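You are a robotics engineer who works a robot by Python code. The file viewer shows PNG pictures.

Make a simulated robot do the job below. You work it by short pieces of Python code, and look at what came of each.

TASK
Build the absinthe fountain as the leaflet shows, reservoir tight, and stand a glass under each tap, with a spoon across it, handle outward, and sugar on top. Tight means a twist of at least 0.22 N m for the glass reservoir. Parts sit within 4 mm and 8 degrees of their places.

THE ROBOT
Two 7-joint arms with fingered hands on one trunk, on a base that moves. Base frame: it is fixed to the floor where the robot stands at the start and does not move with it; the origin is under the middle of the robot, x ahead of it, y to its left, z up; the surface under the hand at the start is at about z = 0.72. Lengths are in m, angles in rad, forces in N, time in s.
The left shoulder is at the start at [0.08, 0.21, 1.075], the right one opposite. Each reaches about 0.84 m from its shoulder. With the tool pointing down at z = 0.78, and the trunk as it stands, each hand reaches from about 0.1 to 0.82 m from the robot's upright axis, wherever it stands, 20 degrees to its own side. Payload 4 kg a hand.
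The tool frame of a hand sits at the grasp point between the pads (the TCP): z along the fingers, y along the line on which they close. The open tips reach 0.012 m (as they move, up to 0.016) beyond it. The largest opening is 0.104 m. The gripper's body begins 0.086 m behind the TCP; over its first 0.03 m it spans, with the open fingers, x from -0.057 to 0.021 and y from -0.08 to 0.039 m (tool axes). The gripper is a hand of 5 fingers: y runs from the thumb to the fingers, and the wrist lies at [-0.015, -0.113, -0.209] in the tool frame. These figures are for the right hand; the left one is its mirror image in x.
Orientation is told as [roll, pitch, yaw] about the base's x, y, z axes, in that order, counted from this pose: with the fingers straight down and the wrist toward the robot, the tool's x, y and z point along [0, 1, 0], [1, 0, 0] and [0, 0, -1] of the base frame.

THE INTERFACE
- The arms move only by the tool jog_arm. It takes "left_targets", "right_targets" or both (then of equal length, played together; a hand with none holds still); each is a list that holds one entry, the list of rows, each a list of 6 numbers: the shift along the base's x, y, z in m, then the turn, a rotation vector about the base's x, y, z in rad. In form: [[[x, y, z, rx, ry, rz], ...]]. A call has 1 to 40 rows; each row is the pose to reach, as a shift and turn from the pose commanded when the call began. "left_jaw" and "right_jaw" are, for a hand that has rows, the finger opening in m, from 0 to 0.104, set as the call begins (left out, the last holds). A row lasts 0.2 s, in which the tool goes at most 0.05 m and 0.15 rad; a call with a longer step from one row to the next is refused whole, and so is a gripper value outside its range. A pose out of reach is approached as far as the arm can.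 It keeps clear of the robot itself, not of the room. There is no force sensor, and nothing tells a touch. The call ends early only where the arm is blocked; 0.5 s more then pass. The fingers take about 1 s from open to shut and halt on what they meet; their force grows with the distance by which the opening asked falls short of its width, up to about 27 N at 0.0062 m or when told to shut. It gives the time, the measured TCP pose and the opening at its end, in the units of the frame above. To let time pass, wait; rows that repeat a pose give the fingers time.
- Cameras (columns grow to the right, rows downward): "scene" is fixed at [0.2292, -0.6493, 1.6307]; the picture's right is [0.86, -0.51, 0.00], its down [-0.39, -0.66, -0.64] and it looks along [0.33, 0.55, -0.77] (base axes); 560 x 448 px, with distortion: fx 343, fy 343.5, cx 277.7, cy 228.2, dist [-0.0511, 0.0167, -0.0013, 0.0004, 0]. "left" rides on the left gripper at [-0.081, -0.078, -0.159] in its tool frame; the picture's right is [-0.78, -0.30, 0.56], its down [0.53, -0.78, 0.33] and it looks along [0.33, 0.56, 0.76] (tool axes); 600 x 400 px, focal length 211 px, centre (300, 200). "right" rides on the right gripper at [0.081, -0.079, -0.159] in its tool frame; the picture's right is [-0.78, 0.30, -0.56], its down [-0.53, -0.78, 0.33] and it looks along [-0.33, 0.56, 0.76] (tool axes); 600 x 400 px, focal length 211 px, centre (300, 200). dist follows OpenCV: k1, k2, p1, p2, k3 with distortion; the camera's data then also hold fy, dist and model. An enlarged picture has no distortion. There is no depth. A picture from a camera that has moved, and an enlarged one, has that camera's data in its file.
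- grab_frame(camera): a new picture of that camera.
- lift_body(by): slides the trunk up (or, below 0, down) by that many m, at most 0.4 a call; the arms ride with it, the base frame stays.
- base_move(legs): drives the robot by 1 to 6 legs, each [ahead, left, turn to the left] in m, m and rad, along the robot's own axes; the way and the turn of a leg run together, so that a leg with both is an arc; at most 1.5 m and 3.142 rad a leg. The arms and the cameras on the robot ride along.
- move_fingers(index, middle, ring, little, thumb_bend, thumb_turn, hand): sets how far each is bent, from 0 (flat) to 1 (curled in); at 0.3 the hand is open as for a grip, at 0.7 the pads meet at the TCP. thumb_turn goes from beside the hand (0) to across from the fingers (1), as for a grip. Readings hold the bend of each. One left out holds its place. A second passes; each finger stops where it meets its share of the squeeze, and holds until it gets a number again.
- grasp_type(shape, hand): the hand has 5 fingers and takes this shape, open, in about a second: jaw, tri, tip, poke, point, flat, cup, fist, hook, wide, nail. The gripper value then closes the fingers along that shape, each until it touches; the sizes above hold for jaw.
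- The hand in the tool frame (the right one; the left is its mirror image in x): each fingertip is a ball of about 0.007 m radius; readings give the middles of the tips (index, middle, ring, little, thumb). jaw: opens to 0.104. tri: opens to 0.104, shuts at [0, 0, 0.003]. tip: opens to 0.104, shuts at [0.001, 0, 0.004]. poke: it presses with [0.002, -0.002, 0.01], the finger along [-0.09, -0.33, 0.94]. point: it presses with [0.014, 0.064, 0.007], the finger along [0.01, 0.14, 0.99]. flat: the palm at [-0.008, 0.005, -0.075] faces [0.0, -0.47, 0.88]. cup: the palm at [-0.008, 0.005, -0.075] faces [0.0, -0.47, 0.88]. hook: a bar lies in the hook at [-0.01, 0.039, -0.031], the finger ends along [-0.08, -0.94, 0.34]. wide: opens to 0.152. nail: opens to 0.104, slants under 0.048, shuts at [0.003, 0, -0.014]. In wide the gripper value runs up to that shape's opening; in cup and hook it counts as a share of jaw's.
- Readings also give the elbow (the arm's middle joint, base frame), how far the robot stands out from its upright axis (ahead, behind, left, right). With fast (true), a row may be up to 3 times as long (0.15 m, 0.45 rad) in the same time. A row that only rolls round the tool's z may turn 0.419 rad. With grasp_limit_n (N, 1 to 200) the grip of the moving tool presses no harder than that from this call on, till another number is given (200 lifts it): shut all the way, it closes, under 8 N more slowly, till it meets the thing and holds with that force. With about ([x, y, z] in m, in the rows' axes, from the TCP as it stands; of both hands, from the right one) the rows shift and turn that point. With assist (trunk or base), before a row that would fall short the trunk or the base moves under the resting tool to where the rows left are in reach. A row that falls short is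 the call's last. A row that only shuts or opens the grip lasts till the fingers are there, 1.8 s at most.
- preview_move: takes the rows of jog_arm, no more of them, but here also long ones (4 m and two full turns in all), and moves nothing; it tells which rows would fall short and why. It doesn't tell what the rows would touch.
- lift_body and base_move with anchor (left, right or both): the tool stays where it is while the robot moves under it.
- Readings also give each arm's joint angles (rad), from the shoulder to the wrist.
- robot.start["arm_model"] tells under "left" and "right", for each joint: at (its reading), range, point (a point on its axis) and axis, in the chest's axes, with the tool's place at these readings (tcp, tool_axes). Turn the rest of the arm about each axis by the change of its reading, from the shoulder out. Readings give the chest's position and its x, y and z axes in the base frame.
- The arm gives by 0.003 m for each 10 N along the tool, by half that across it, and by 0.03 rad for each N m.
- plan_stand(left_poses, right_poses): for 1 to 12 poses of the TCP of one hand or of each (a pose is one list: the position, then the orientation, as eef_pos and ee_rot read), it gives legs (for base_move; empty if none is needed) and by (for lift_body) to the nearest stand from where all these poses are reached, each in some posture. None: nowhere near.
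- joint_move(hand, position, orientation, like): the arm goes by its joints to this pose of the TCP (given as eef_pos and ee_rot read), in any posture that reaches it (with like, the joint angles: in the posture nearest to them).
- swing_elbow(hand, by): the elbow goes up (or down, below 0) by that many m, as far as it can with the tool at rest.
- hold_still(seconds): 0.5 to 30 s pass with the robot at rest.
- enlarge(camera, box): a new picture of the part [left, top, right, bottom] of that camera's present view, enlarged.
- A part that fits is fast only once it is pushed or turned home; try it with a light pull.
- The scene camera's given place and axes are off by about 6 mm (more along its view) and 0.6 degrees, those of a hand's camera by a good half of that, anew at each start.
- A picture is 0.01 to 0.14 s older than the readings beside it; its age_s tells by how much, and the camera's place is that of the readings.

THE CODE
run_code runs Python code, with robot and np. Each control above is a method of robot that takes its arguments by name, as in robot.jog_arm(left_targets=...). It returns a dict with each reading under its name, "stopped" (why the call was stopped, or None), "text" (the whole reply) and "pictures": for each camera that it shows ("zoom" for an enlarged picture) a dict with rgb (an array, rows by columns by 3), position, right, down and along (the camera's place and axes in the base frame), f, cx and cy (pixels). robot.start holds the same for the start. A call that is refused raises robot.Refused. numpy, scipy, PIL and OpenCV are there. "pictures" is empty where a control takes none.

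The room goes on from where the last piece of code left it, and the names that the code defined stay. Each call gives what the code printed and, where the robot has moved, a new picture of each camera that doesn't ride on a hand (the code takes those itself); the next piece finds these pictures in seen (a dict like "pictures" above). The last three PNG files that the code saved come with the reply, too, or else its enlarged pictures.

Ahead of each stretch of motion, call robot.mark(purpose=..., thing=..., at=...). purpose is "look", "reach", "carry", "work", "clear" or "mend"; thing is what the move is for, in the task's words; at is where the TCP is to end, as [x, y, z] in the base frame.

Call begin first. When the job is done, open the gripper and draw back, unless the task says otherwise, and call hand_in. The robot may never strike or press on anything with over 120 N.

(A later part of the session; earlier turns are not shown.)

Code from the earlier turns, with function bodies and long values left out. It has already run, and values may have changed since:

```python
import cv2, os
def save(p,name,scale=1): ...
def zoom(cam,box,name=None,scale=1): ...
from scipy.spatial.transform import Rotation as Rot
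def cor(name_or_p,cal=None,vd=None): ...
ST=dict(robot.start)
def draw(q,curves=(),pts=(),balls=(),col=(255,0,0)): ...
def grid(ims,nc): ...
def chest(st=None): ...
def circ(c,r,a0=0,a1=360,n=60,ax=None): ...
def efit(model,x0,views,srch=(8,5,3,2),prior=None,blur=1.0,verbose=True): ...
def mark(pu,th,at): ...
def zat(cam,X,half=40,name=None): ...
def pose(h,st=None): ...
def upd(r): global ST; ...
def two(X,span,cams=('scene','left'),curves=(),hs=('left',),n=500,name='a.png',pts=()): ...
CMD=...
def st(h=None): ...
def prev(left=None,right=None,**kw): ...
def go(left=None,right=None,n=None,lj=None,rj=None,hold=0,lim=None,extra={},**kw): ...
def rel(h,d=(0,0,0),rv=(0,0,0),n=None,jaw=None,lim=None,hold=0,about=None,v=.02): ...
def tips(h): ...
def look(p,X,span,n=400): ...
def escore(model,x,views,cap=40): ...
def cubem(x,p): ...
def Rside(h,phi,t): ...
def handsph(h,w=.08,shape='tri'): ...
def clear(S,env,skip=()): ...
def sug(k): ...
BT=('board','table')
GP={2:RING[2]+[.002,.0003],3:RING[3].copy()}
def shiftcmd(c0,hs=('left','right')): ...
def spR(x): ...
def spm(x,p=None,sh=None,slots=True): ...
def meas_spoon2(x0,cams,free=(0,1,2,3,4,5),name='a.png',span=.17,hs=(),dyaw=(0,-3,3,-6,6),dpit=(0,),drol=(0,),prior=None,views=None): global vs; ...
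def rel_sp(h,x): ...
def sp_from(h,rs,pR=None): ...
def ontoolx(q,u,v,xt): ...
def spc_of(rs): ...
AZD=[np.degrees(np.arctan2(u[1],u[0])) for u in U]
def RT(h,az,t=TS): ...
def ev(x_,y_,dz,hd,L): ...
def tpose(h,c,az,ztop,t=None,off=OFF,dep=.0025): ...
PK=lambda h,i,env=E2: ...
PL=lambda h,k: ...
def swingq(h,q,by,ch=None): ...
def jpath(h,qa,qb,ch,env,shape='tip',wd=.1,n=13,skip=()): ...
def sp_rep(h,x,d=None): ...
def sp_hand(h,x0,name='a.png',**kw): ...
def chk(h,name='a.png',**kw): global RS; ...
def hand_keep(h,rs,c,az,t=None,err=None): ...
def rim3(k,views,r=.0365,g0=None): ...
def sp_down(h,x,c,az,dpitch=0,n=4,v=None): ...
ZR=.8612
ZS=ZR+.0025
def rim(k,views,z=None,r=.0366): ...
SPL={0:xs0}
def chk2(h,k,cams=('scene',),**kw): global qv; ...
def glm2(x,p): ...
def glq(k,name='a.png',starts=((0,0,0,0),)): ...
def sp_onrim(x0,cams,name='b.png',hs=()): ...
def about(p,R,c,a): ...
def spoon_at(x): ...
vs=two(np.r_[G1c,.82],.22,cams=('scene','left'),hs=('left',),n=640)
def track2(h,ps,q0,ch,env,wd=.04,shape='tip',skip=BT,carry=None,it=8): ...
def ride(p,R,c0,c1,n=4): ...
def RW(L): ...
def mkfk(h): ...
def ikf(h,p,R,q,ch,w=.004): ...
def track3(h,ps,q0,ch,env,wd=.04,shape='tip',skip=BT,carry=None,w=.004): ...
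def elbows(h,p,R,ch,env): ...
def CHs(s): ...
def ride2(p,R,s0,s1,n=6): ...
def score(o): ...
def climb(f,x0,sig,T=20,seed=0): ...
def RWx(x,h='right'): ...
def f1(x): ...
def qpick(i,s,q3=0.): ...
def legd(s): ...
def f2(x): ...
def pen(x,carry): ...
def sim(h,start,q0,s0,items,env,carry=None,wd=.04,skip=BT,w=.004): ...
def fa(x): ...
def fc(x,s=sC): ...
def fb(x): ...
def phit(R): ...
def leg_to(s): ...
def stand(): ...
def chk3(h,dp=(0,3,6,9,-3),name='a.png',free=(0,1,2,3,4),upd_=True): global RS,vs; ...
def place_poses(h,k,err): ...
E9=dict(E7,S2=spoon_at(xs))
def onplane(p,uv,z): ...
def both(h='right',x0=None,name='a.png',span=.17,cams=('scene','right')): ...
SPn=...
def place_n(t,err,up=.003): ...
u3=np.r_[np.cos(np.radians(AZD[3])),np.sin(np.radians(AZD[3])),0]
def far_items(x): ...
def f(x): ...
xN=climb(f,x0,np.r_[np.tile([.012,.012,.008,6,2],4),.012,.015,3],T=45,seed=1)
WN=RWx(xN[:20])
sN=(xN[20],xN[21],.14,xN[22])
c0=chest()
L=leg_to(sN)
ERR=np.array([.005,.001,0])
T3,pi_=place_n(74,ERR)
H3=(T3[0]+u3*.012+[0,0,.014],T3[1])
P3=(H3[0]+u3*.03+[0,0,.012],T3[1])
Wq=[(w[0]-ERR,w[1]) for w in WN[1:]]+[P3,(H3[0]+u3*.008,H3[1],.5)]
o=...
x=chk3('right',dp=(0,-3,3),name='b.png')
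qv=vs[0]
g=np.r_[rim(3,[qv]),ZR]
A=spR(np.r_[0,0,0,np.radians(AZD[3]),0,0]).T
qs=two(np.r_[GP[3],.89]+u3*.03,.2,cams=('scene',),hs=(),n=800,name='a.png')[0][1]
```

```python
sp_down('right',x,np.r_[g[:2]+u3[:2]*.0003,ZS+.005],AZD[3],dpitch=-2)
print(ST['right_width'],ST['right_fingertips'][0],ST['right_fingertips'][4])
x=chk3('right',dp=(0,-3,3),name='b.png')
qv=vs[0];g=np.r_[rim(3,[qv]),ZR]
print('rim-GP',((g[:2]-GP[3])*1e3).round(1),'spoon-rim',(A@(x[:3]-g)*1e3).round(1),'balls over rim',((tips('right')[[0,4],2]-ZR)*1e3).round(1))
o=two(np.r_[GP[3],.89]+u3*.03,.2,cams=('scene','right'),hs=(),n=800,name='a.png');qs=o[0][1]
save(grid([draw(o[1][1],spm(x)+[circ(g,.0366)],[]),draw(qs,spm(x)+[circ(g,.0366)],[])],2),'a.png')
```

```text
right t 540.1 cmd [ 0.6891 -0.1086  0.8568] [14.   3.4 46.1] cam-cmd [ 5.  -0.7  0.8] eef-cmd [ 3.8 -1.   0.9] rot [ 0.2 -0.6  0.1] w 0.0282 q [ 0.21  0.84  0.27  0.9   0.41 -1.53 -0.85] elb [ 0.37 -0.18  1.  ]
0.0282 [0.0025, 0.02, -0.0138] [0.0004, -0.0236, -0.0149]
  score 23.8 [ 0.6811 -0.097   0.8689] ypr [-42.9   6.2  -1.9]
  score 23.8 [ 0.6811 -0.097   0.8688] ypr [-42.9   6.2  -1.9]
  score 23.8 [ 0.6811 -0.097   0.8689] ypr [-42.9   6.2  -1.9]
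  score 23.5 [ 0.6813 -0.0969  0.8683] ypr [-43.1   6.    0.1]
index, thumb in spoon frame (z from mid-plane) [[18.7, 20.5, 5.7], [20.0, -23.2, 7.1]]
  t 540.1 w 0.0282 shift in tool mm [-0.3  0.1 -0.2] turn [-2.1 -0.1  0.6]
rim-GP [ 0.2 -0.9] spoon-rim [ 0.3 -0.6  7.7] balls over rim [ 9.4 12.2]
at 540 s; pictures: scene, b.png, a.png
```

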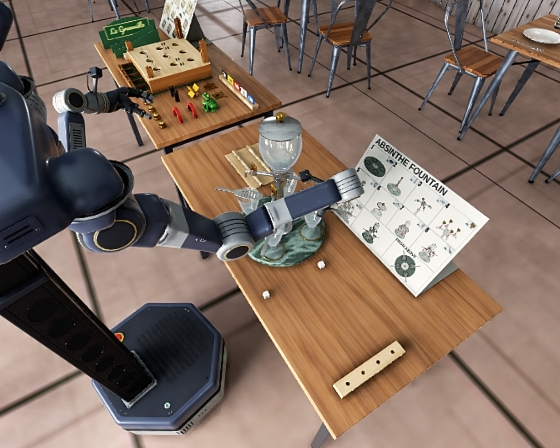

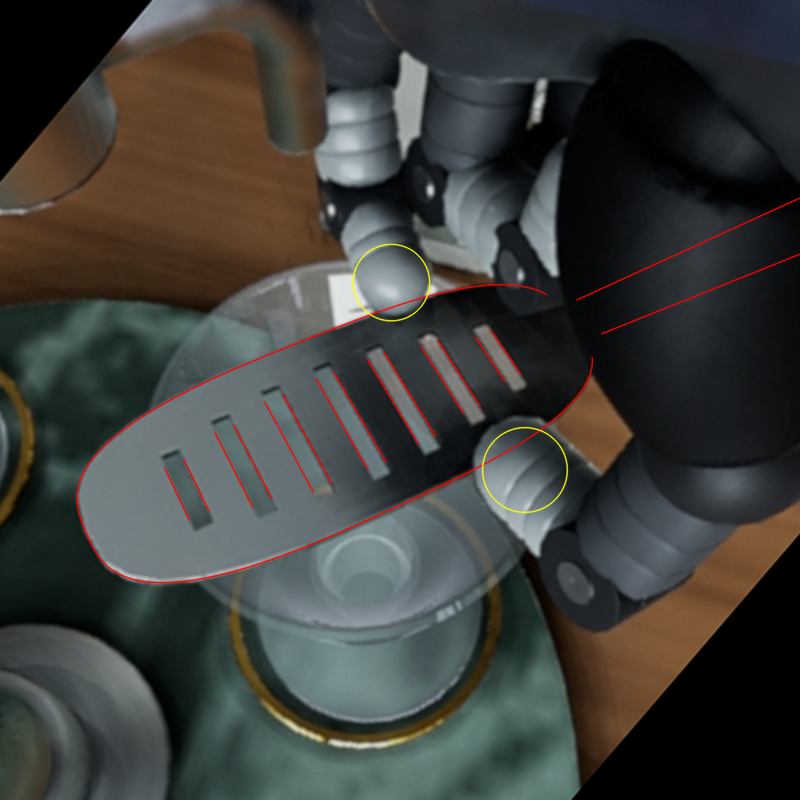

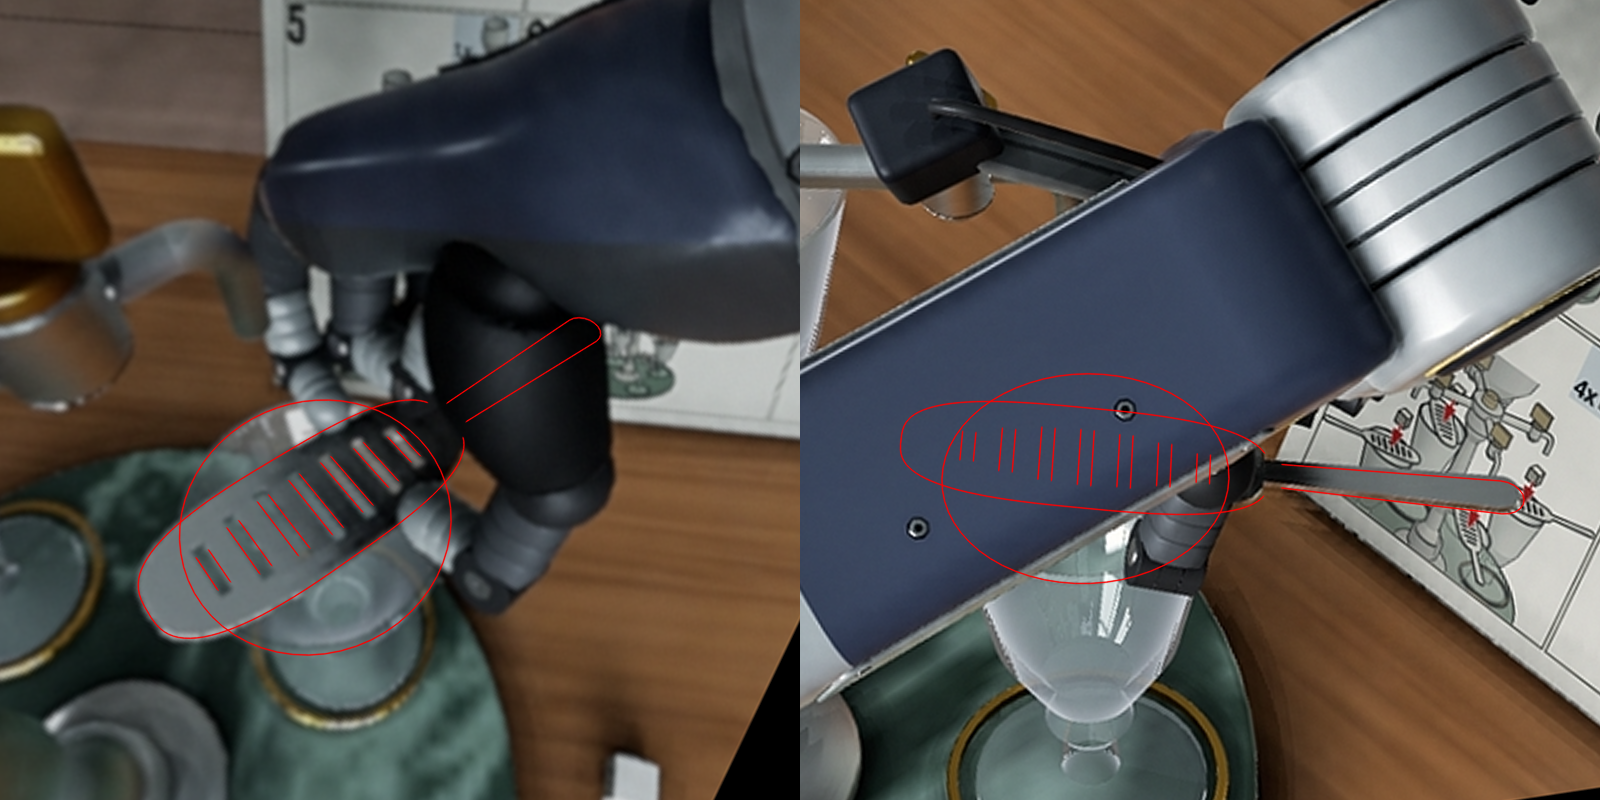

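```python
rel('right',d=A[1]*.001+A[0]*.0003,n=1)
mark('clear','spoon on the far-right glass',P3[0])
rel('right',n=1,jaw=0.040,hold=1)
xs=np.r_[GP[3],ZS,np.radians(AZD[3]),0,0]
z=cor(zat('right',xs[:3],130));qv=look(z,xs[:3],.14,800)
xs=meas_spoon2(xs,None,views=[qv],free=(0,1,3),dyaw=(0,-2,2),hs=('right',));sp_rep('right',xs)
g=np.r_[rim(3,[qv]),ZR];print('rim-GP',((g[:2]-GP[3])*1e3).round(1),'spoon-rim',(A@(xs[:3]-g)*1e3).round(1))
qs=two(np.r_[GP[3],.87]+u3*.04,.2,cams=('scene',),hs=(),n=800,name='a.png')[0][1]
save(grid([draw(qv,spm(xs)+[circ(g,.0366)],[]),draw(qs,spm(xs)+[circ(g,.0366)],[])],2),'a.png')
```

```text
right t 540.8 cmd [ 0.69   -0.108   0.8568] [14.   3.4 46.1] cam-cmd [ 5.4 -0.5  0.5] eef-cmd [ 4.2 -0.9  0.8] rot [ 0.2 -0.4  0.1] w 0.0282 q [ 0.21  0.85  0.27  0.89  0.41 -1.53 -0.85] elb [ 0.37 -0.18  1.  ]
right t 542.3 cmd [ 0.69   -0.108   0.8568] [14.   3.4 46.1] cam-cmd [ 5.  -0.7  0.6] eef-cmd [ 5.7 -1.2  1.7] rot [ 0.3 -0.4  0.1] w 0.0407 q [ 0.21  0.85  0.27  0.89  0.41 -1.53 -0.85] elb [ 0.38 -0.18  1.  ]
  score 25.7 [ 0.6808 -0.0974  0.8637] ypr [-43.5   0.    0. ]
  score 25.7 [ 0.6808 -0.0974  0.8637] ypr [-43.4   0.    0. ]
  score 11.9 [ 0.6827 -0.0955  0.8637] ypr [-45.6   0.    0. ]
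index, thumb in spoon frame (z from mid-plane) [[21.1, 28.3, 7.1], [20.5, -25.4, 11.0]]
rim-GP [ 0.9 -1. ] spoon-rim [-0.2 -1.4  2.5]
at 542 s; pictures: scene, a.png
```

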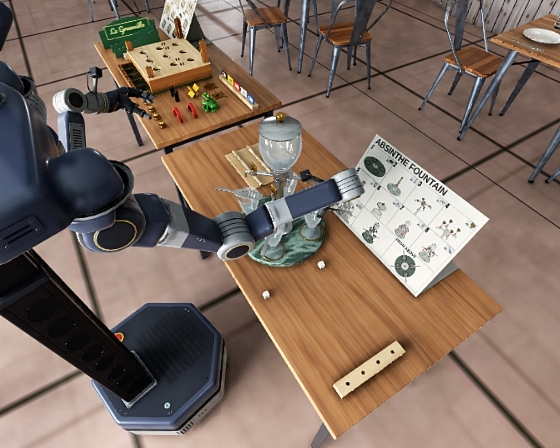

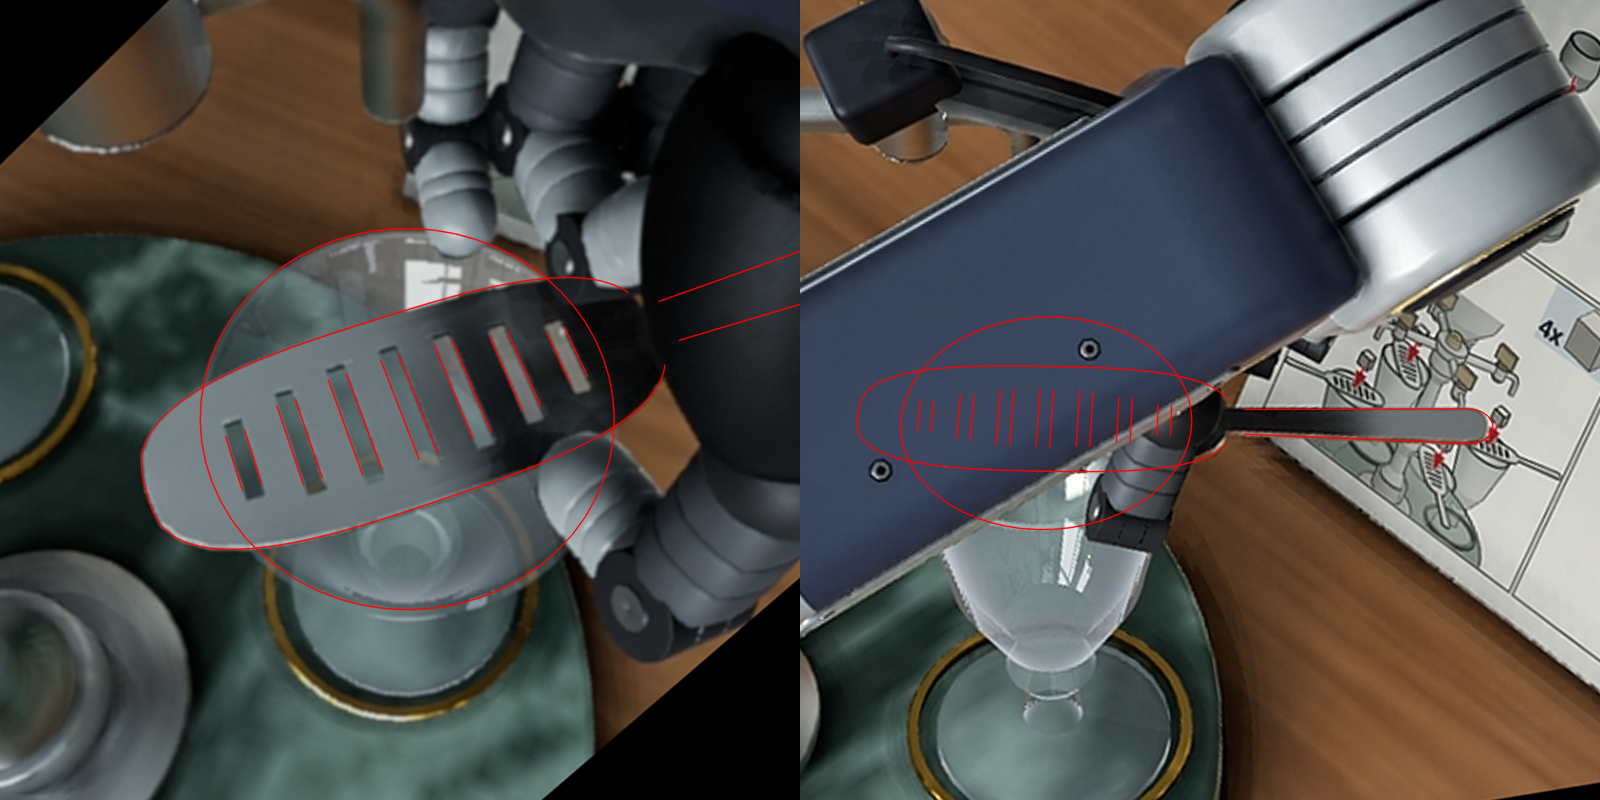

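```python
SPL[3]=xs.copy();E10=dict(E9,S3=spoon_at(xs))
SG={1:(0.4389,-0.2199,-2),2:(0.6391,-0.2169,-6),3:(0.9569,0.4713,18),4:(0.8985,0.0253,22)}
ims=[]
for k in (1,2):
    c=np.r_[SG[k][:2],.7292];q_=two(c,.05,cams=('scene',),hs=(),n=600,name='a.png')[0][1]
    for sz in (.016,.008):
        ims.append(draw(q_,cubem(np.r_[c,np.radians(SG[k][2]),sz],q_),[]))
save(grid([ims[0],ims[1],ims[2]],3),'a.png')
```

```text
at 542 s; pictures: a.png
```

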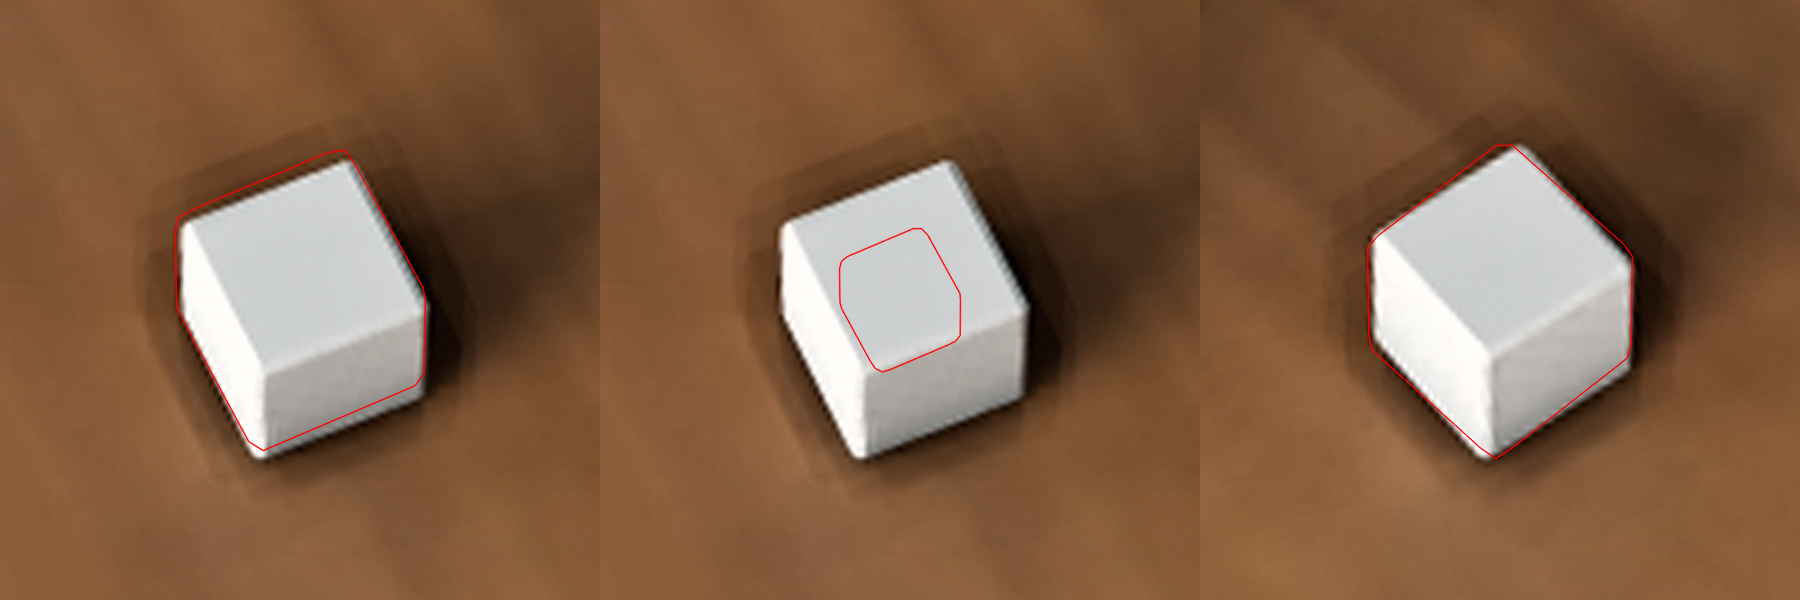

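```python
import itertools
CS=.0158
def cube_edges(x,p):
    R=spR(x);o=(np.array(p['position'])-x[:3])@R;E=[]
    for a in range(3):
        b,c=[i for i in range(3) if i!=a]
        for sb,sc in itertools.product((1,-1),(1,-1)):
            vb=o[b]*sb>CS/2+.004;vc=o[c]*sc>CS/2+.004
            if vb or vc:
                P=np.zeros((9,3));P[:,a]=np.linspace(-.38,.38,9)*CS;P[:,b]=sb*(CS/2-.0001);P[:,c]=sc*(CS/2-.0001);E.append(P)
    return E
def cubel(x,p,E=None): return [e@spR(x).T+x[:3] for e in (E or cube_edges(x,p))]
def fit_cube(x0,views,free=(0,1,3),starts=None,name='a.png',hs=(),prior=None,extra=(),quiet=False):
    x0=np.array(x0,float);free=list(free);Es={id(p):cube_edges(x0,p) for p in views};out=[]
    for s in starts or [(0,0,0),(.002,0,0),(-.002,0,0),(0,.002,0),(0,-.002,0)]:
        xi=x0.copy();xi[:3]+=s
        def m(z,p):
            x=xi.copy();x[free]=z;return cubel(x,p,Es[id(p)])
        z=efit(m,xi[free],views,srch=(14,9,6,4,3),verbose=False,prior=prior);x=xi.copy();x[free]=z
        out.append((escore(lambda x,p:cubel(x,p,Es[id(p)]),x,views),x))
    out.sort(key=lambda o:-o[0])
    for s,x in out[:1 if quiet else 2]: print('  cube score %.1f'%s,x[:3].round(4),'ypr',np.degrees(x[3:]).round(1))
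    x=out[0][1]
    save(grid([draw(q,cubel(x,q,Es[id(q)])+list(extra),[],balls=[(t,.007) for h in hs for t in tips(h)[[0,4]]]) for q in views],len(views)),name);return x
def cview(cam,c,span=.07,n=700): return two(np.array(c[:3]),span,cams=(cam,),hs=(),n=n,name='a.png')[0][1]
SX={}
for k in (1,2):
    x0=np.r_[SG[k][:2],.7292,np.radians(SG[k][2]),0,0];SX[k]=fit_cube(x0,[cview('scene',x0)])
def cpose(h,c,phi,t,up=.002):
    R=Rside(h,phi,t);return np.array(c[:3])+[0,0,up]-R[:,2]*.0035,R
ZC=ZS+.008
p,R=CMD['right'];q=np.array(ST['right_joint angles']);sN_=stand();tc=58
G2_=cpose('right',SX[2],90+np.degrees(SX[2][3]),tc)
Wa=[(p+[0,0,.015]+u3*.008,R),(p+[0,0,.03]+u3*.035,Rside('right',130,72)),(np.array([.665,-.215,.88]),Rside('right',100,64)),(G2_[0]+[0,0,.04],G2_[1])]
q1,o=sim('right',Wa[0],q,sN_,[('w',Wa[1:]+[G2_])],E10,skip=BT+('G3',));print('to s2',o)
D3=cpose('right',np.r_[SPL[3][:2],ZC],91.2,tc)
Wb=[(G2_[0]+[0,0,.04],G2_[1]),(np.array([.66,-.20,.885]),D3[1]),(D3[0]+[0,-.03,.016],D3[1]),D3]
q2,o=sim('right',G2_,q1,sN_,[('w',Wb)],E10,wd=.016,skip=BT+('G3','S3'));print('carry s2',o)
G1_=cpose('right',SX[1],90+np.degrees(SX[1][3]),tc)
Wc=[(D3[0]+[0,-.035,.02],D3[1]),(np.array([.60,-.21,.89]),D3[1]),(np.array([.47,-.26,.86]),G1_[1]),(G1_[0]+[0,-.01,.04],G1_[1]),G1_]
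q3,o=sim('right',D3,q2,sN_,[('w',Wc)],E10,wd=.03,skip=BT+('G3','S3'));print('to s1',o)
```

```text
cube score 30.6 [ 0.4389 -0.2211  0.7292] ypr [-0.7  0.   0. ]
  cube score 30.5 [ 0.4388 -0.221   0.7292] ypr [-1.2  0.   0. ]
  cube score 31.6 [ 0.6392 -0.2173  0.7292] ypr [-4.4  0.   0. ]
  cube score 31.6 [ 0.6392 -0.2173  0.7292] ypr [-4.4  0.   0. ]
to s2 {'err': 0.0, 'arm': (0.06, 'S2', 10), 'hand': (0.002, 'S3', 0), 'torso': 0.05, 'lim': 0.46, 'q': [0.26, 0.36, 0.57, 1.12, 0.61, -1.09, -0.5], 'elb': [[0.36, -0.19, 0.99], [0.31, -0.19, 0.95], [0.26, -0.18, 0.93]], 'n': [11], 'xmin': 0.639, 'ends': [[0.639, -0.219, 0.734]]}
carry s2 {'err': 0.0, 'arm': (0.063, 'S2', 0), 'hand': (0.01, 'res', 8), 'torso': 0.048, 'lim': 0.58, 'q': [0.06, 0.51, 0.41, 1.38, 0.41, -1.29, -0.05], 'elb': [[0.27, -0.18, 0.93], [0.3, -0.18, 0.95], [0.29, -0.16, 0.94]], 'n': [9], 'xmin': 0.639, 'ends': [[0.681, -0.099, 0.877]]}
to s1 {'err': 0.0, 'arm': (0.076, 'taps', 0), 'hand': (0.019, 'res', 0), 'torso': 0.019, 'lim': 0.36, 'q': [0.34, -0.26, 0.52, 1.65, 0.95, -1.2, -0.63], 'elb': [[0.25, -0.19, 0.93], [0.15, -0.18, 0.91], [0.08, -0.18, 0.93]], 'n': [13], 'xmin': 0.439, 'ends': [[0.439, -0.223, 0.734]]}
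at 542 s; pictures: a.png
```

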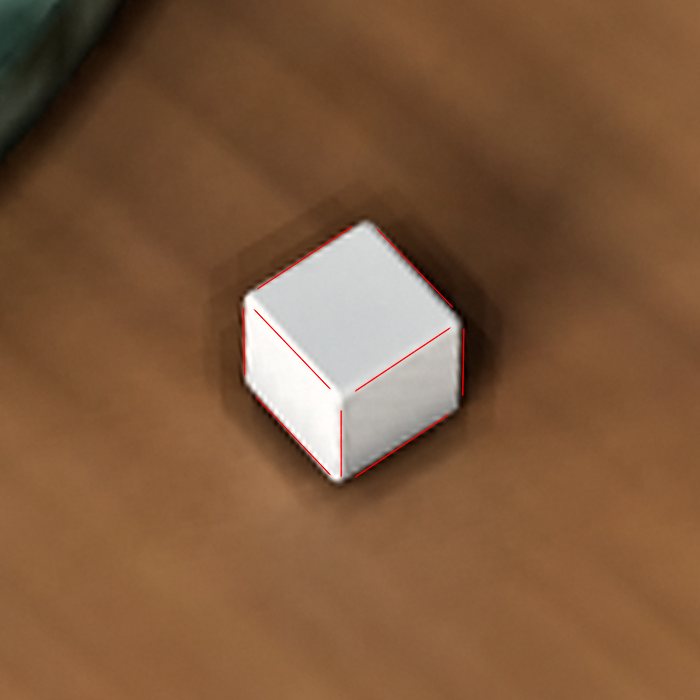

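```python
z=zoom('scene',[378,238,428,284]);save(z['rgb'],'a.png')
z=zoom('scene',[410,222,462,270]);save(z['rgb'],'b.png')
for tc in (50,53):
    D3=cpose('right',np.r_[SPL[3][:2],ZC],92,tc);H=handsph('right',.016,'tip');H=np.c_[H[:,:3]@D3[1].T+D3[0],H[:,3]]
    print(tc,[(k,clear(H,{k:E10[k]})[0]) for k in ('res','taps','G3','S3','S2')])
    G2_=cpose('right',SX[2],90+np.degrees(SX[2][3]),tc);H=handsph('right',.03,'tip');H=np.c_[H[:,:3]@G2_[1].T+G2_[0],H[:,3]];o=np.argsort(H[:,2]-H[:,3])[:12];print(((H[o,2]-H[o,3]-.7212)*1e3).round(1))
print(ST['right_fingertips'])
```

```text
50 [('res', 0.036), ('taps', 0.032), ('G3', 0.001), ('S3', -0.001), ('S2', 0.081)]
[ 1.4  4.3  4.7  5.7  6.7  8.2  8.7 10.1 10.4 10.8 12.1 12.8]
53 [('res', 0.026), ('taps', 0.029), ('G3', 0.001), ('S3', -0.001), ('S2', 0.081)]
[ 1.4  4.2  6.   7.9  8.3  9.9 10.5 12.  12.3 13.9 14.1 15.1]
[[0.0005, 0.0261, -0.0138], [-0.0088, -0.0039, -0.0462], [-0.0252, -0.0069, -0.0561], [-0.0371, -0.0071, -0.0633], [0.0011, -0.0277, -0.0148]]
at 542 s; pictures: a.png, b.png
```

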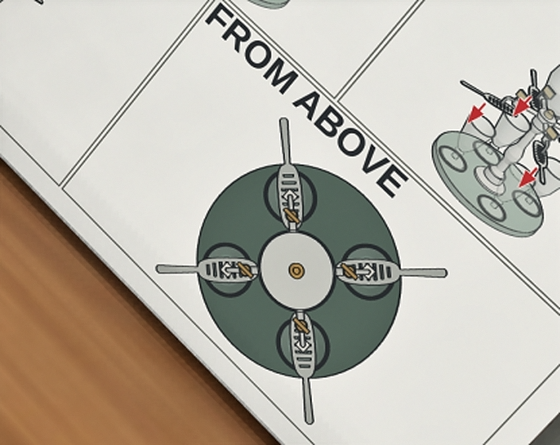

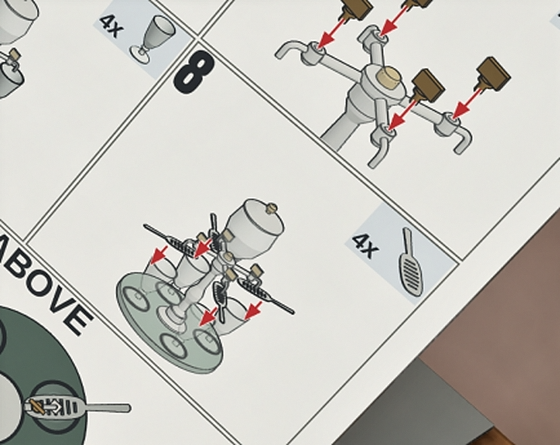

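```python
z=zoom('scene',[391,252,419,280]);im=cv2.resize(z['rgb'],None,fx=2.2,fy=2.2,interpolation=cv2.INTER_CUBIC);save(im,'a.png');print(z['rgb'].shape)
```

```text
(445, 560, 3)
at 542 s; pictures: a.png
```

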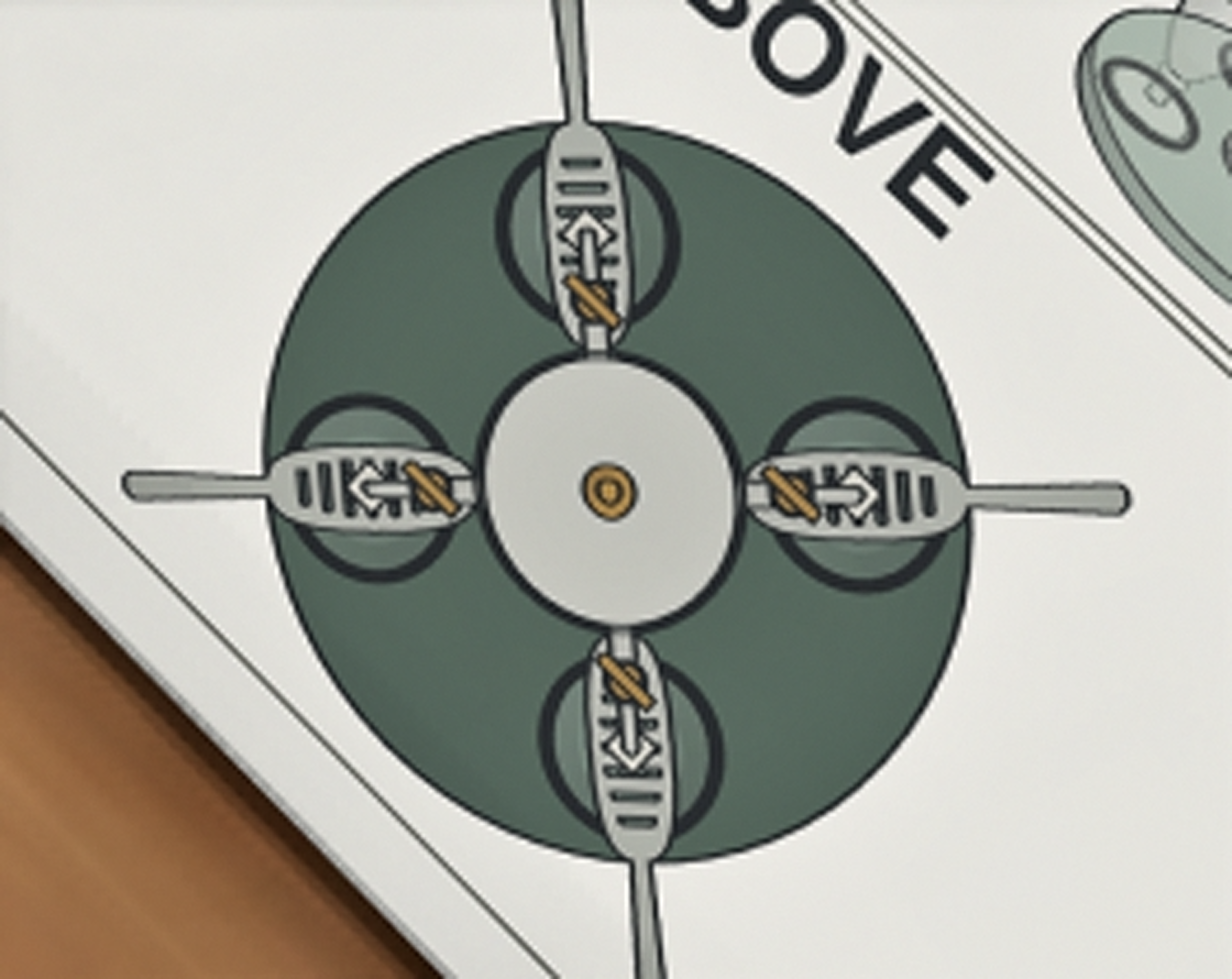

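```python
tc=53;ERR=np.array([.0045,-.0005,0])
G2_=cpose('right',SX[2],90+np.degrees(SX[2][3]),tc)
p,R=CMD['right']
Wa=[(p+[0,0,.015]+u3*.008,R,.5),(p+[0,0,.03]+u3*.035,Rside('right',130,72)),(np.array([.655,-.22,.875]),Rside('right',98,60)),(G2_[0]+[0,0,.035]-ERR,G2_[1])]
q1,o=sim('right',Wa[1],ST['right_joint angles'],sN_,[('w',Wa[2:])],E10,wd=.06);print(o)
mark('reach','sugar cube for the far-right spoon',G2_[0])
go(right=Wa)
upd(robot.grasp_type(shape='tip',hand='right'))
def cube_rep(h,x):
    p_,R_=pose(h);c=p_+R_[:,2]*.0035;L=(c-x[:3]);z=R_[:,2].copy();z[2]=0;z/=np.linalg.norm(z);y=R_[:,1]
    print('pinch centre - cube (ahead, along y_tool, up) mm',(np.array([L@z,L@y,L[2]])*1e3).round(1),'cube yaw - hand',((np.degrees(x[3]-np.arctan2(z[1],z[0]))+45)%90-45).round(1));return L
xc=fit_cube(SX[2],[cview('right',SX[2],.09)],hs=('right',));L=cube_rep('right',xc)
xs=meas_spoon2(SPL[3],('scene',),free=(0,1,3),dyaw=(0,),name='b.png');gs=rim(3,vs);print('rim',gs.round(4),'spoon-rim',(A@(xs[:3]-np.r_[gs,ZR])*1e3).round(1))
```

```text
{'err': 0.0, 'arm': (0.074, 'S2', 9), 'hand': (0.006, 'S3', 2), 'torso': 0.05, 'lim': 0.45, 'q': [0.27, 0.36, 0.6, 1.2, 0.65, -1.21, -0.46], 'elb': [[0.35, -0.19, 0.97], [0.3, -0.19, 0.94], [0.26, -0.18, 0.93]], 'n': [10], 'xmin': 0.635, 'ends': [[0.635, -0.219, 0.769]]}
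right t 545.8 cmd [ 0.6345 -0.2189  0.769 ] [37.   0.  -4.4] cam-cmd [ 5.7 -0.3  0.4] eef-cmd [ 6.  -1.1  1.7] rot [-0.5 -0.   0. ] w 0.0407 q [ 0.24  0.39  0.66  1.19  0.62 -1.22 -0.47] elb [ 0.26 -0.18  0.93]
  cube score 35.4 [ 0.638  -0.217   0.7292] ypr [-5.2  0.   0. ]
  cube score 35.3 [ 0.638  -0.2169  0.7292] ypr [-5.6  0.   0. ]
pinch centre - cube (ahead, along y_tool, up) mm [ 0.   2.3 37.2] cube yaw - hand -0.8
  score 35.0 [ 0.6807 -0.0962  0.8637] ypr [-43.6   0.    0. ]
rim [ 0.6812 -0.0952] spoon-rim [ 0.3 -1.1  2.5]
at 547 s; pictures: scene, a.png, b.png
```

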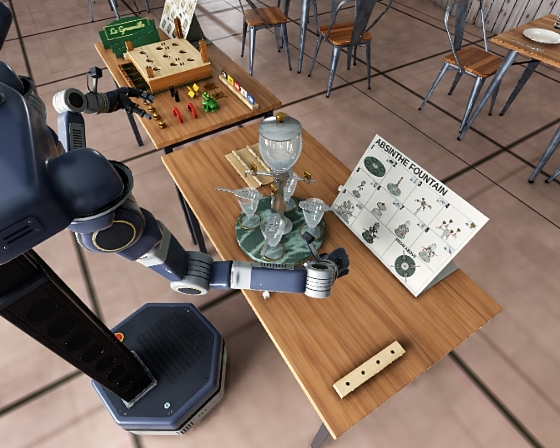

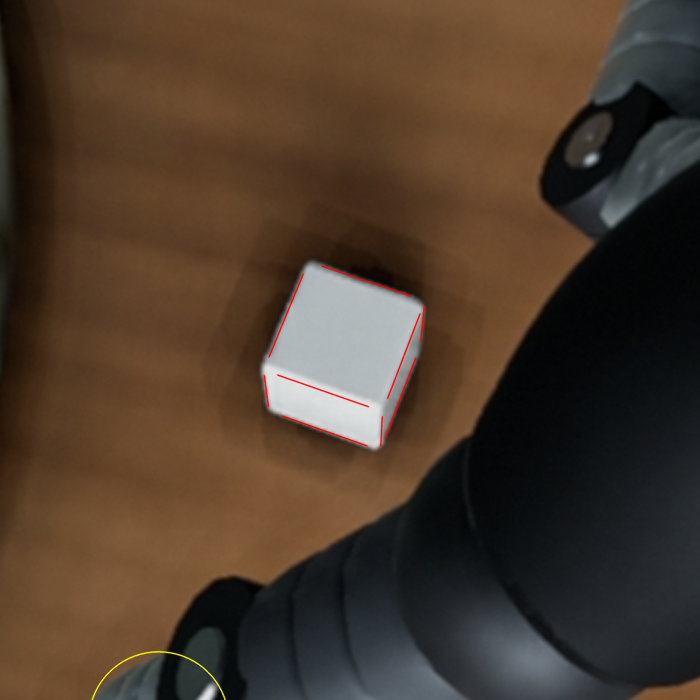

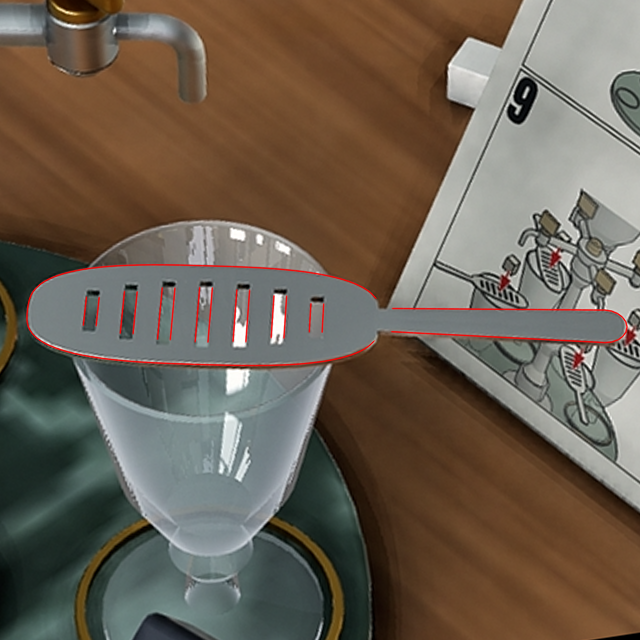

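```python
SPL[3]=xs.copy();E10['S3']=spoon_at(xs)
def tip_rep(h,x):
    p_,R_=pose(h);T=p_+np.array(ST[h+'_fingertips'])[[0,4]]@R_.T;z=R_[:,2].copy();z[2]=0;z/=np.linalg.norm(z);B=np.array([z,R_[:,1],[0,0,1]])
    L=(T-x[:3])@B.T;print('index, thumb - cube (ahead, y, up) mm',(L*1e3).round(1).tolist(),'w',ST[h+'_width']);return L,B
R=CMD['right'][1]
rel('right',d=-R[:,1]*.0017+[0,0,-.0355],n=4,jaw=.03,hold=1)
xc=fit_cube(xc,[cview('right',xc,.08)],hs=('right',));L,B=tip_rep('right',xc)
```

```text
right t 548.4 cmd [ 0.6328 -0.2188  0.7335] [37.   0.  -4.4] cam-cmd [4.2 0.4 1.7] eef-cmd [ 5.4 -2.   1.6] rot [-0.4 -0.1  0. ] w 0.0339 q [ 0.25  0.39  0.67  1.08  0.65 -1.14 -0.56] elb [ 0.26 -0.18  0.93]
  cube score 35.3 [ 0.638  -0.2171  0.7292] ypr [-5.7  0.   0. ]
  cube score 35.3 [ 0.638  -0.2171  0.7292] ypr [-5.7  0.   0. ]
index, thumb - cube (ahead, y, up) mm [[1.5, 21.5, 2.6], [0.4, -24.9, 4.2]] w 0.0339
at 548 s; pictures: scene, a.png
```

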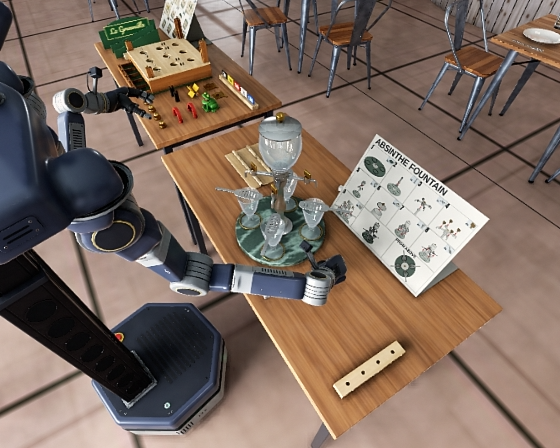

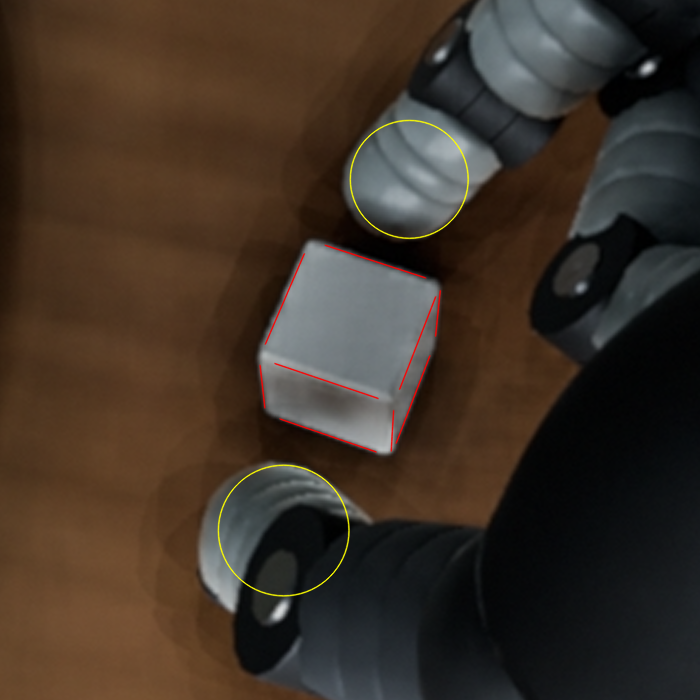

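```python
rel('right',d=B.T@np.array([-.001,.001,-.0018]),n=1)
rel('right',n=1,jaw=0,hold=1,lim=5)
xc=fit_cube(xc,[cview('right',xc,.08)],hs=('right',),name='b.png');L,B=tip_rep('right',xc);RC=rel_sp('right',xc)
mark('carry','sugar cube onto the far-right spoon',np.r_[SPL[3][:2],ZC])
rel('right',d=(0,0,.02),n=2)
def cchk(h,name='a.png',free=(0,1,2,3,4,5),cams=None):
    global RC
    x0=sp_from(h,RC);x=fit_cube(x0,[cview(c,x0,.08) for c in (cams or (h,))],free=free,hs=(h,),name=name,starts=[(0,0,0),(0,0,.0015),(0,0,-.0015)]);tip_rep(h,x);R2=rel_sp(h,x)
    print('  shift in tool mm',((R2[0]-RC[0])*1e3).round(1),'turn',np.degrees(Rot.from_matrix(RC[1].T@R2[1]).as_rotvec()).round(1));return x
xc=cchk('right')
```

```text
right t 548.9 cmd [ 0.6338 -0.2199  0.7317] [37.   0.  -4.4] cam-cmd [ 3.4 -1.4 -0.8] eef-cmd [ 2.8 -0.6  1. ] rot [-0.4 -0.  -0.1] w 0.0303 q [ 0.26  0.39  0.67  1.07  0.65 -1.14 -0.57] elb [ 0.26 -0.18  0.93]
right t 550.6 cmd [ 0.6338 -0.2199  0.7317] [37.   0.  -4.4] cam-cmd [ 3.5 -1.3 -0.6] eef-cmd [ 2.9 -0.4  1.2] rot [-0.4 -0.  -0.1] w 0.0112 q [ 0.26  0.39  0.67  1.07  0.65 -1.14 -0.57] elb [ 0.26 -0.18  0.93]
  cube score 24.8 [ 0.6345 -0.2181  0.7292] ypr [-2.1  0.   0. ]
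  cube score 19.1 [ 0.6389 -0.2183  0.7292] ypr [1.6 0.  0. ]
index, thumb - cube (ahead, y, up) mm [[0.6, 14.8, -0.8], [-0.9, -12.3, -1.2]] w 0.0112
right t 551.4 cmd [ 0.6338 -0.2199  0.7517] [37.   0.  -4.4] cam-cmd [ 4.5 -1.2  0.2] eef-cmd [ 4.4 -1.4  0.8] rot [-0.5 -0.1  0. ] w 0.0107 q [ 0.25  0.39  0.66  1.14  0.64 -1.18 -0.52] elb [ 0.26 -0.18  0.93]
  cube score 25.1 [ 0.6334 -0.2185  0.7526] ypr [0.  4.9 0.6]
  cube score 23.1 [ 0.6309 -0.2193  0.7579] ypr [2.4 6.  2.7]
index, thumb - cube (ahead, y, up) mm [[1.2, 16.8, -3.3], [-0.3, -10.3, -3.8]] w 0.0107
  shift in tool mm [ 1.  -2.  -2.4] turn [0.5 5.  1.9]
at 551 s; pictures: scene, b.png, a.png
```

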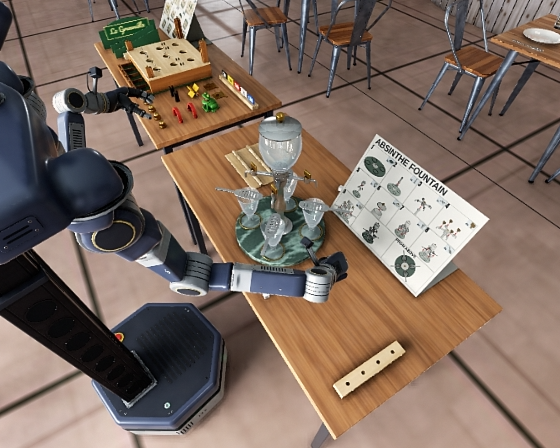

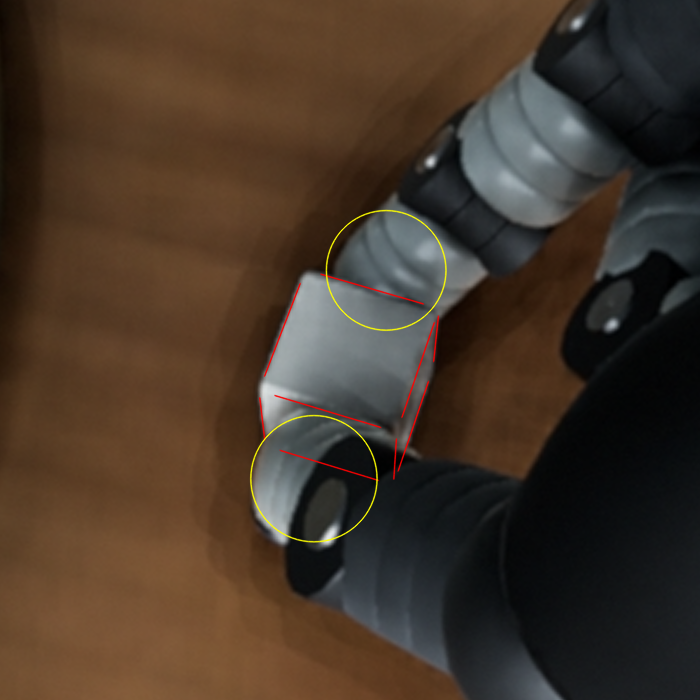

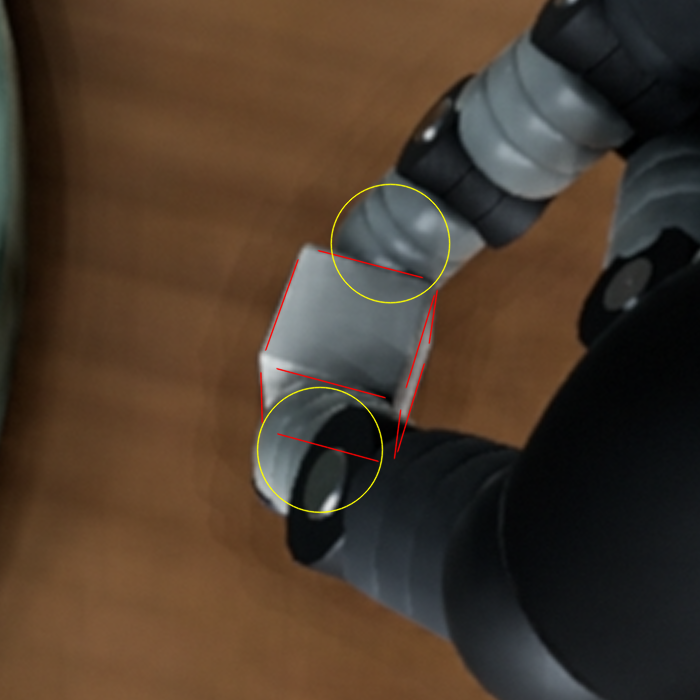

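```python
def cchk(h,name='a.png',extra=(),span=.08):
    """cube in the pinch: its middle lies midway between the tips"""
    global RC,qc
    x0=sp_from(h,RC);p_,R_=pose(h);ym=np.array(ST[h+'_fingertips'])[[0,4],1].mean();qc=cview(h,x0,span);E=cube_edges(x0,qc);out=[]
    mk=lambda z:np.r_[p_+R_@[z[0],ym,z[1]],z[2:5]]
    for s in ((0,0),(.001,0),(-.001,0),(0,.001),(0,-.001)):
        z0=np.r_[RC[0][0]+s[0],RC[0][2]+s[1],x0[3:]];m=lambda z,p:cubel(mk(z),p,E)
        z=efit(m,z0,[qc],srch=(12,8,6,4,3),verbose=False,prior=[.002,.002,.03,.02,.02]);out.append((escore(m,z,[qc]),mk(z)))
    s,x=max(out,key=lambda o:o[0]);print('  cube score %.1f'%s,x[:3].round(4),'ypr',np.degrees(x[3:]).round(1));tip_rep(h,x);R2=rel_sp(h,x)
    print('  shift in tool mm',((R2[0]-RC[0])*1e3).round(1),'turn',np.degrees(Rot.from_matrix(RC[1].T@R2[1]).as_rotvec()).round(1));RC=R2
    save(draw(qc,cubel(x,qc,E)+list(extra),[],balls=[(t,.007) for t in tips(h)[[0,4]]]),name);return x
xc=cchk('right',name='b.png')
def cube_to(h,c,yaw,err):
    x=sp_from(h,RC);p_,R_=pose(h);Q=spR(np.r_[0,0,0,np.radians(yaw),0,0])@spR(np.r_[0,0,0,x[3],0,0]).T;R=Q@CMD[h][1]
    return np.array(c)-R@RC[0]-err,R
tg=np.r_[.681,-.0957,ZC];ERR=np.array([.0045,-.0005,.0005])
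D3=cube_to('right',tg,1.2,ERR);print(D3[0],phit(D3[1]))
Wb=[(np.array([.645,-.21,.85]),D3[1]),(np.array([.665,-.17,.893]),D3[1]),(D3[0]+[0,-.008,.012],D3[1],.7)]
q2,o=sim('right',CMD['right'],ST['right_joint angles'],sN_,[('w',[(w[0]+ERR,w[1]) for w in Wb])],E10,wd=.016,carry=np.array([[*RC[0],.011]]));print(o)
q2,o=sim('right',CMD['right'],ST['right_joint angles'],sN_,[('w',[(w[0]+ERR,w[1]) for w in Wb])],E10,wd=.016,skip=BT+('S3',),carry=np.array([[*RC[0],.011]]));print(o)
```

```text
cube score 24.7 [ 0.6368 -0.2176  0.7464] ypr [-2.3  1.4 -1.6]
index, thumb - cube (ahead, y, up) mm [[0.0, 13.6, 2.9], [-1.5, -13.6, 2.4]] w 0.0107
  shift in tool mm [-1.7  1.3  3.3] turn [-1.5  1.5 -0.4]
[ 0.6782 -0.0986  0.8767] (np.float64(89.1), np.float64(53.0))
{'err': 0.0, 'arm': (0.07, 'S2', 0), 'hand': (0.006, 'S3', 7), 'torso': 0.047, 'lim': 0.58, 'q': [0.04, 0.53, 0.51, 1.39, 0.45, -1.32, -0.05], 'elb': [[0.28, -0.18, 0.94], [0.3, -0.17, 0.94], [0.3, -0.16, 0.95]], 'n': [8], 'xmin': 0.635, 'ends': [[0.683, -0.107, 0.889]]}
{'err': 0.0, 'arm': (0.07, 'S2', 0), 'hand': (0.009, 'G3', 7), 'torso': 0.047, 'lim': 0.58, 'q': [0.04, 0.53, 0.51, 1.39, 0.45, -1.32, -0.05], 'elb': [[0.28, -0.18, 0.94], [0.3, -0.17, 0.94], [0.3, -0.16, 0.95]], 'n': [8], 'xmin': 0.635, 'ends': [[0.683, -0.107, 0.889]]}
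at 551 s; pictures: a.png, b.png
```

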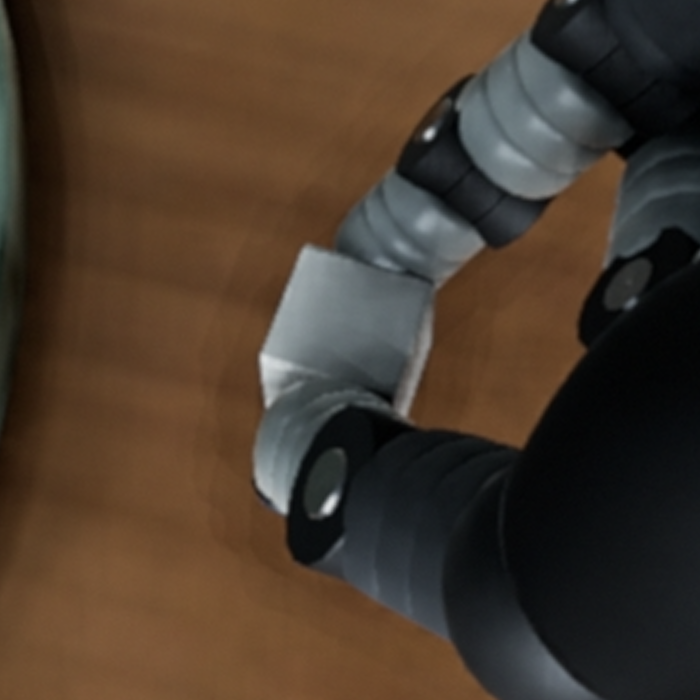

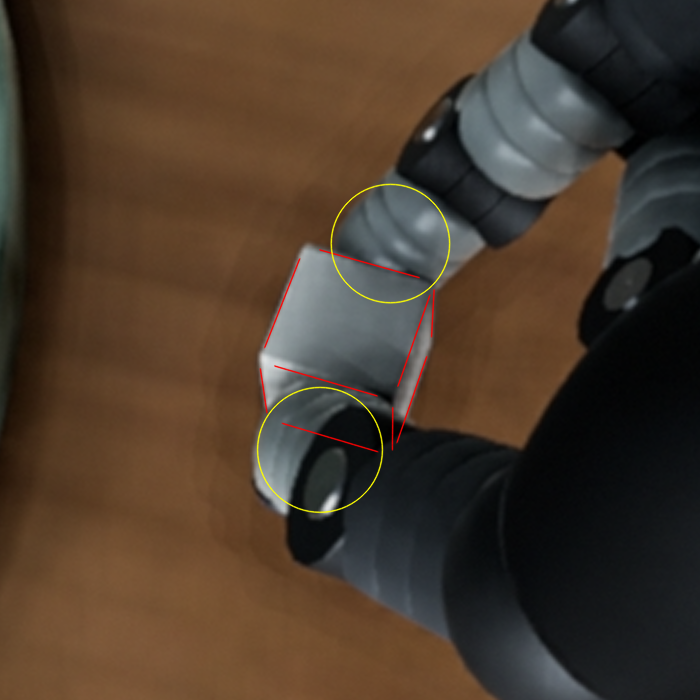

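```python
go(right=Wb,hold=1)
def over(h,k,name='a.png'):
    xs=np.array(SPL[k],float);z=cor(zat(h,xs[:3],130));qv=look(z,xs[:3],.12,800)
    xs=meas_spoon2(xs,None,views=[qv],free=(0,1,3),dyaw=(0,),name='c.png')
    x=cchk(h,name='b.png');g=np.r_[rim(k,[qv]),ZR]
    print('spoon-SPL',((xs[:2]-SPL[k][:2])*1e3).round(1),'rim-spoon',((g[:2]-xs[:2])*1e3).round(1),'cube - place (x,y,z)',((x[:3]-np.r_[xs[:2],ZC])*1e3).round(1))
    save(draw(qv,spm(xs)+cubel(x,qv)+[circ(g,.0366)],[]),name);return x,xs,g
xc,xs,g=over('right',3)
```

```text
right t 554.0 cmd [ 0.6782 -0.1066  0.8887] [37.  -0.  -0.9] cam-cmd [ 3.6 -0.4 -0. ] eef-cmd [ 4.3 -2.1 -0.3] rot [-0.2 -0.3 -0.2] w 0.0107 q [ 0.01  0.53  0.55  1.4   0.44 -1.32 -0.06] elb [ 0.29 -0.15  0.95]
  score 17.9 [ 0.68   -0.0968  0.8637] ypr [-43.1   0.    0. ]
  cube score 22.1 [ 0.6801 -0.1033  0.8836] ypr [-1.5  1.7 -1.1]
index, thumb - cube (ahead, y, up) mm [[-0.3, 13.5, 2.5], [-1.3, -13.6, 3.3]] w 0.0107
  shift in tool mm [ 0.5  0.  -0.2] turn [ 0.3  0.5 -2.5]
spoon-SPL [-0.7 -0.6] rim-spoon [0.8 0.9] cube - place (x,y,z) [ 0.2 -6.6 11.9]
at 554 s; pictures: scene, c.png, b.png, a.png
```

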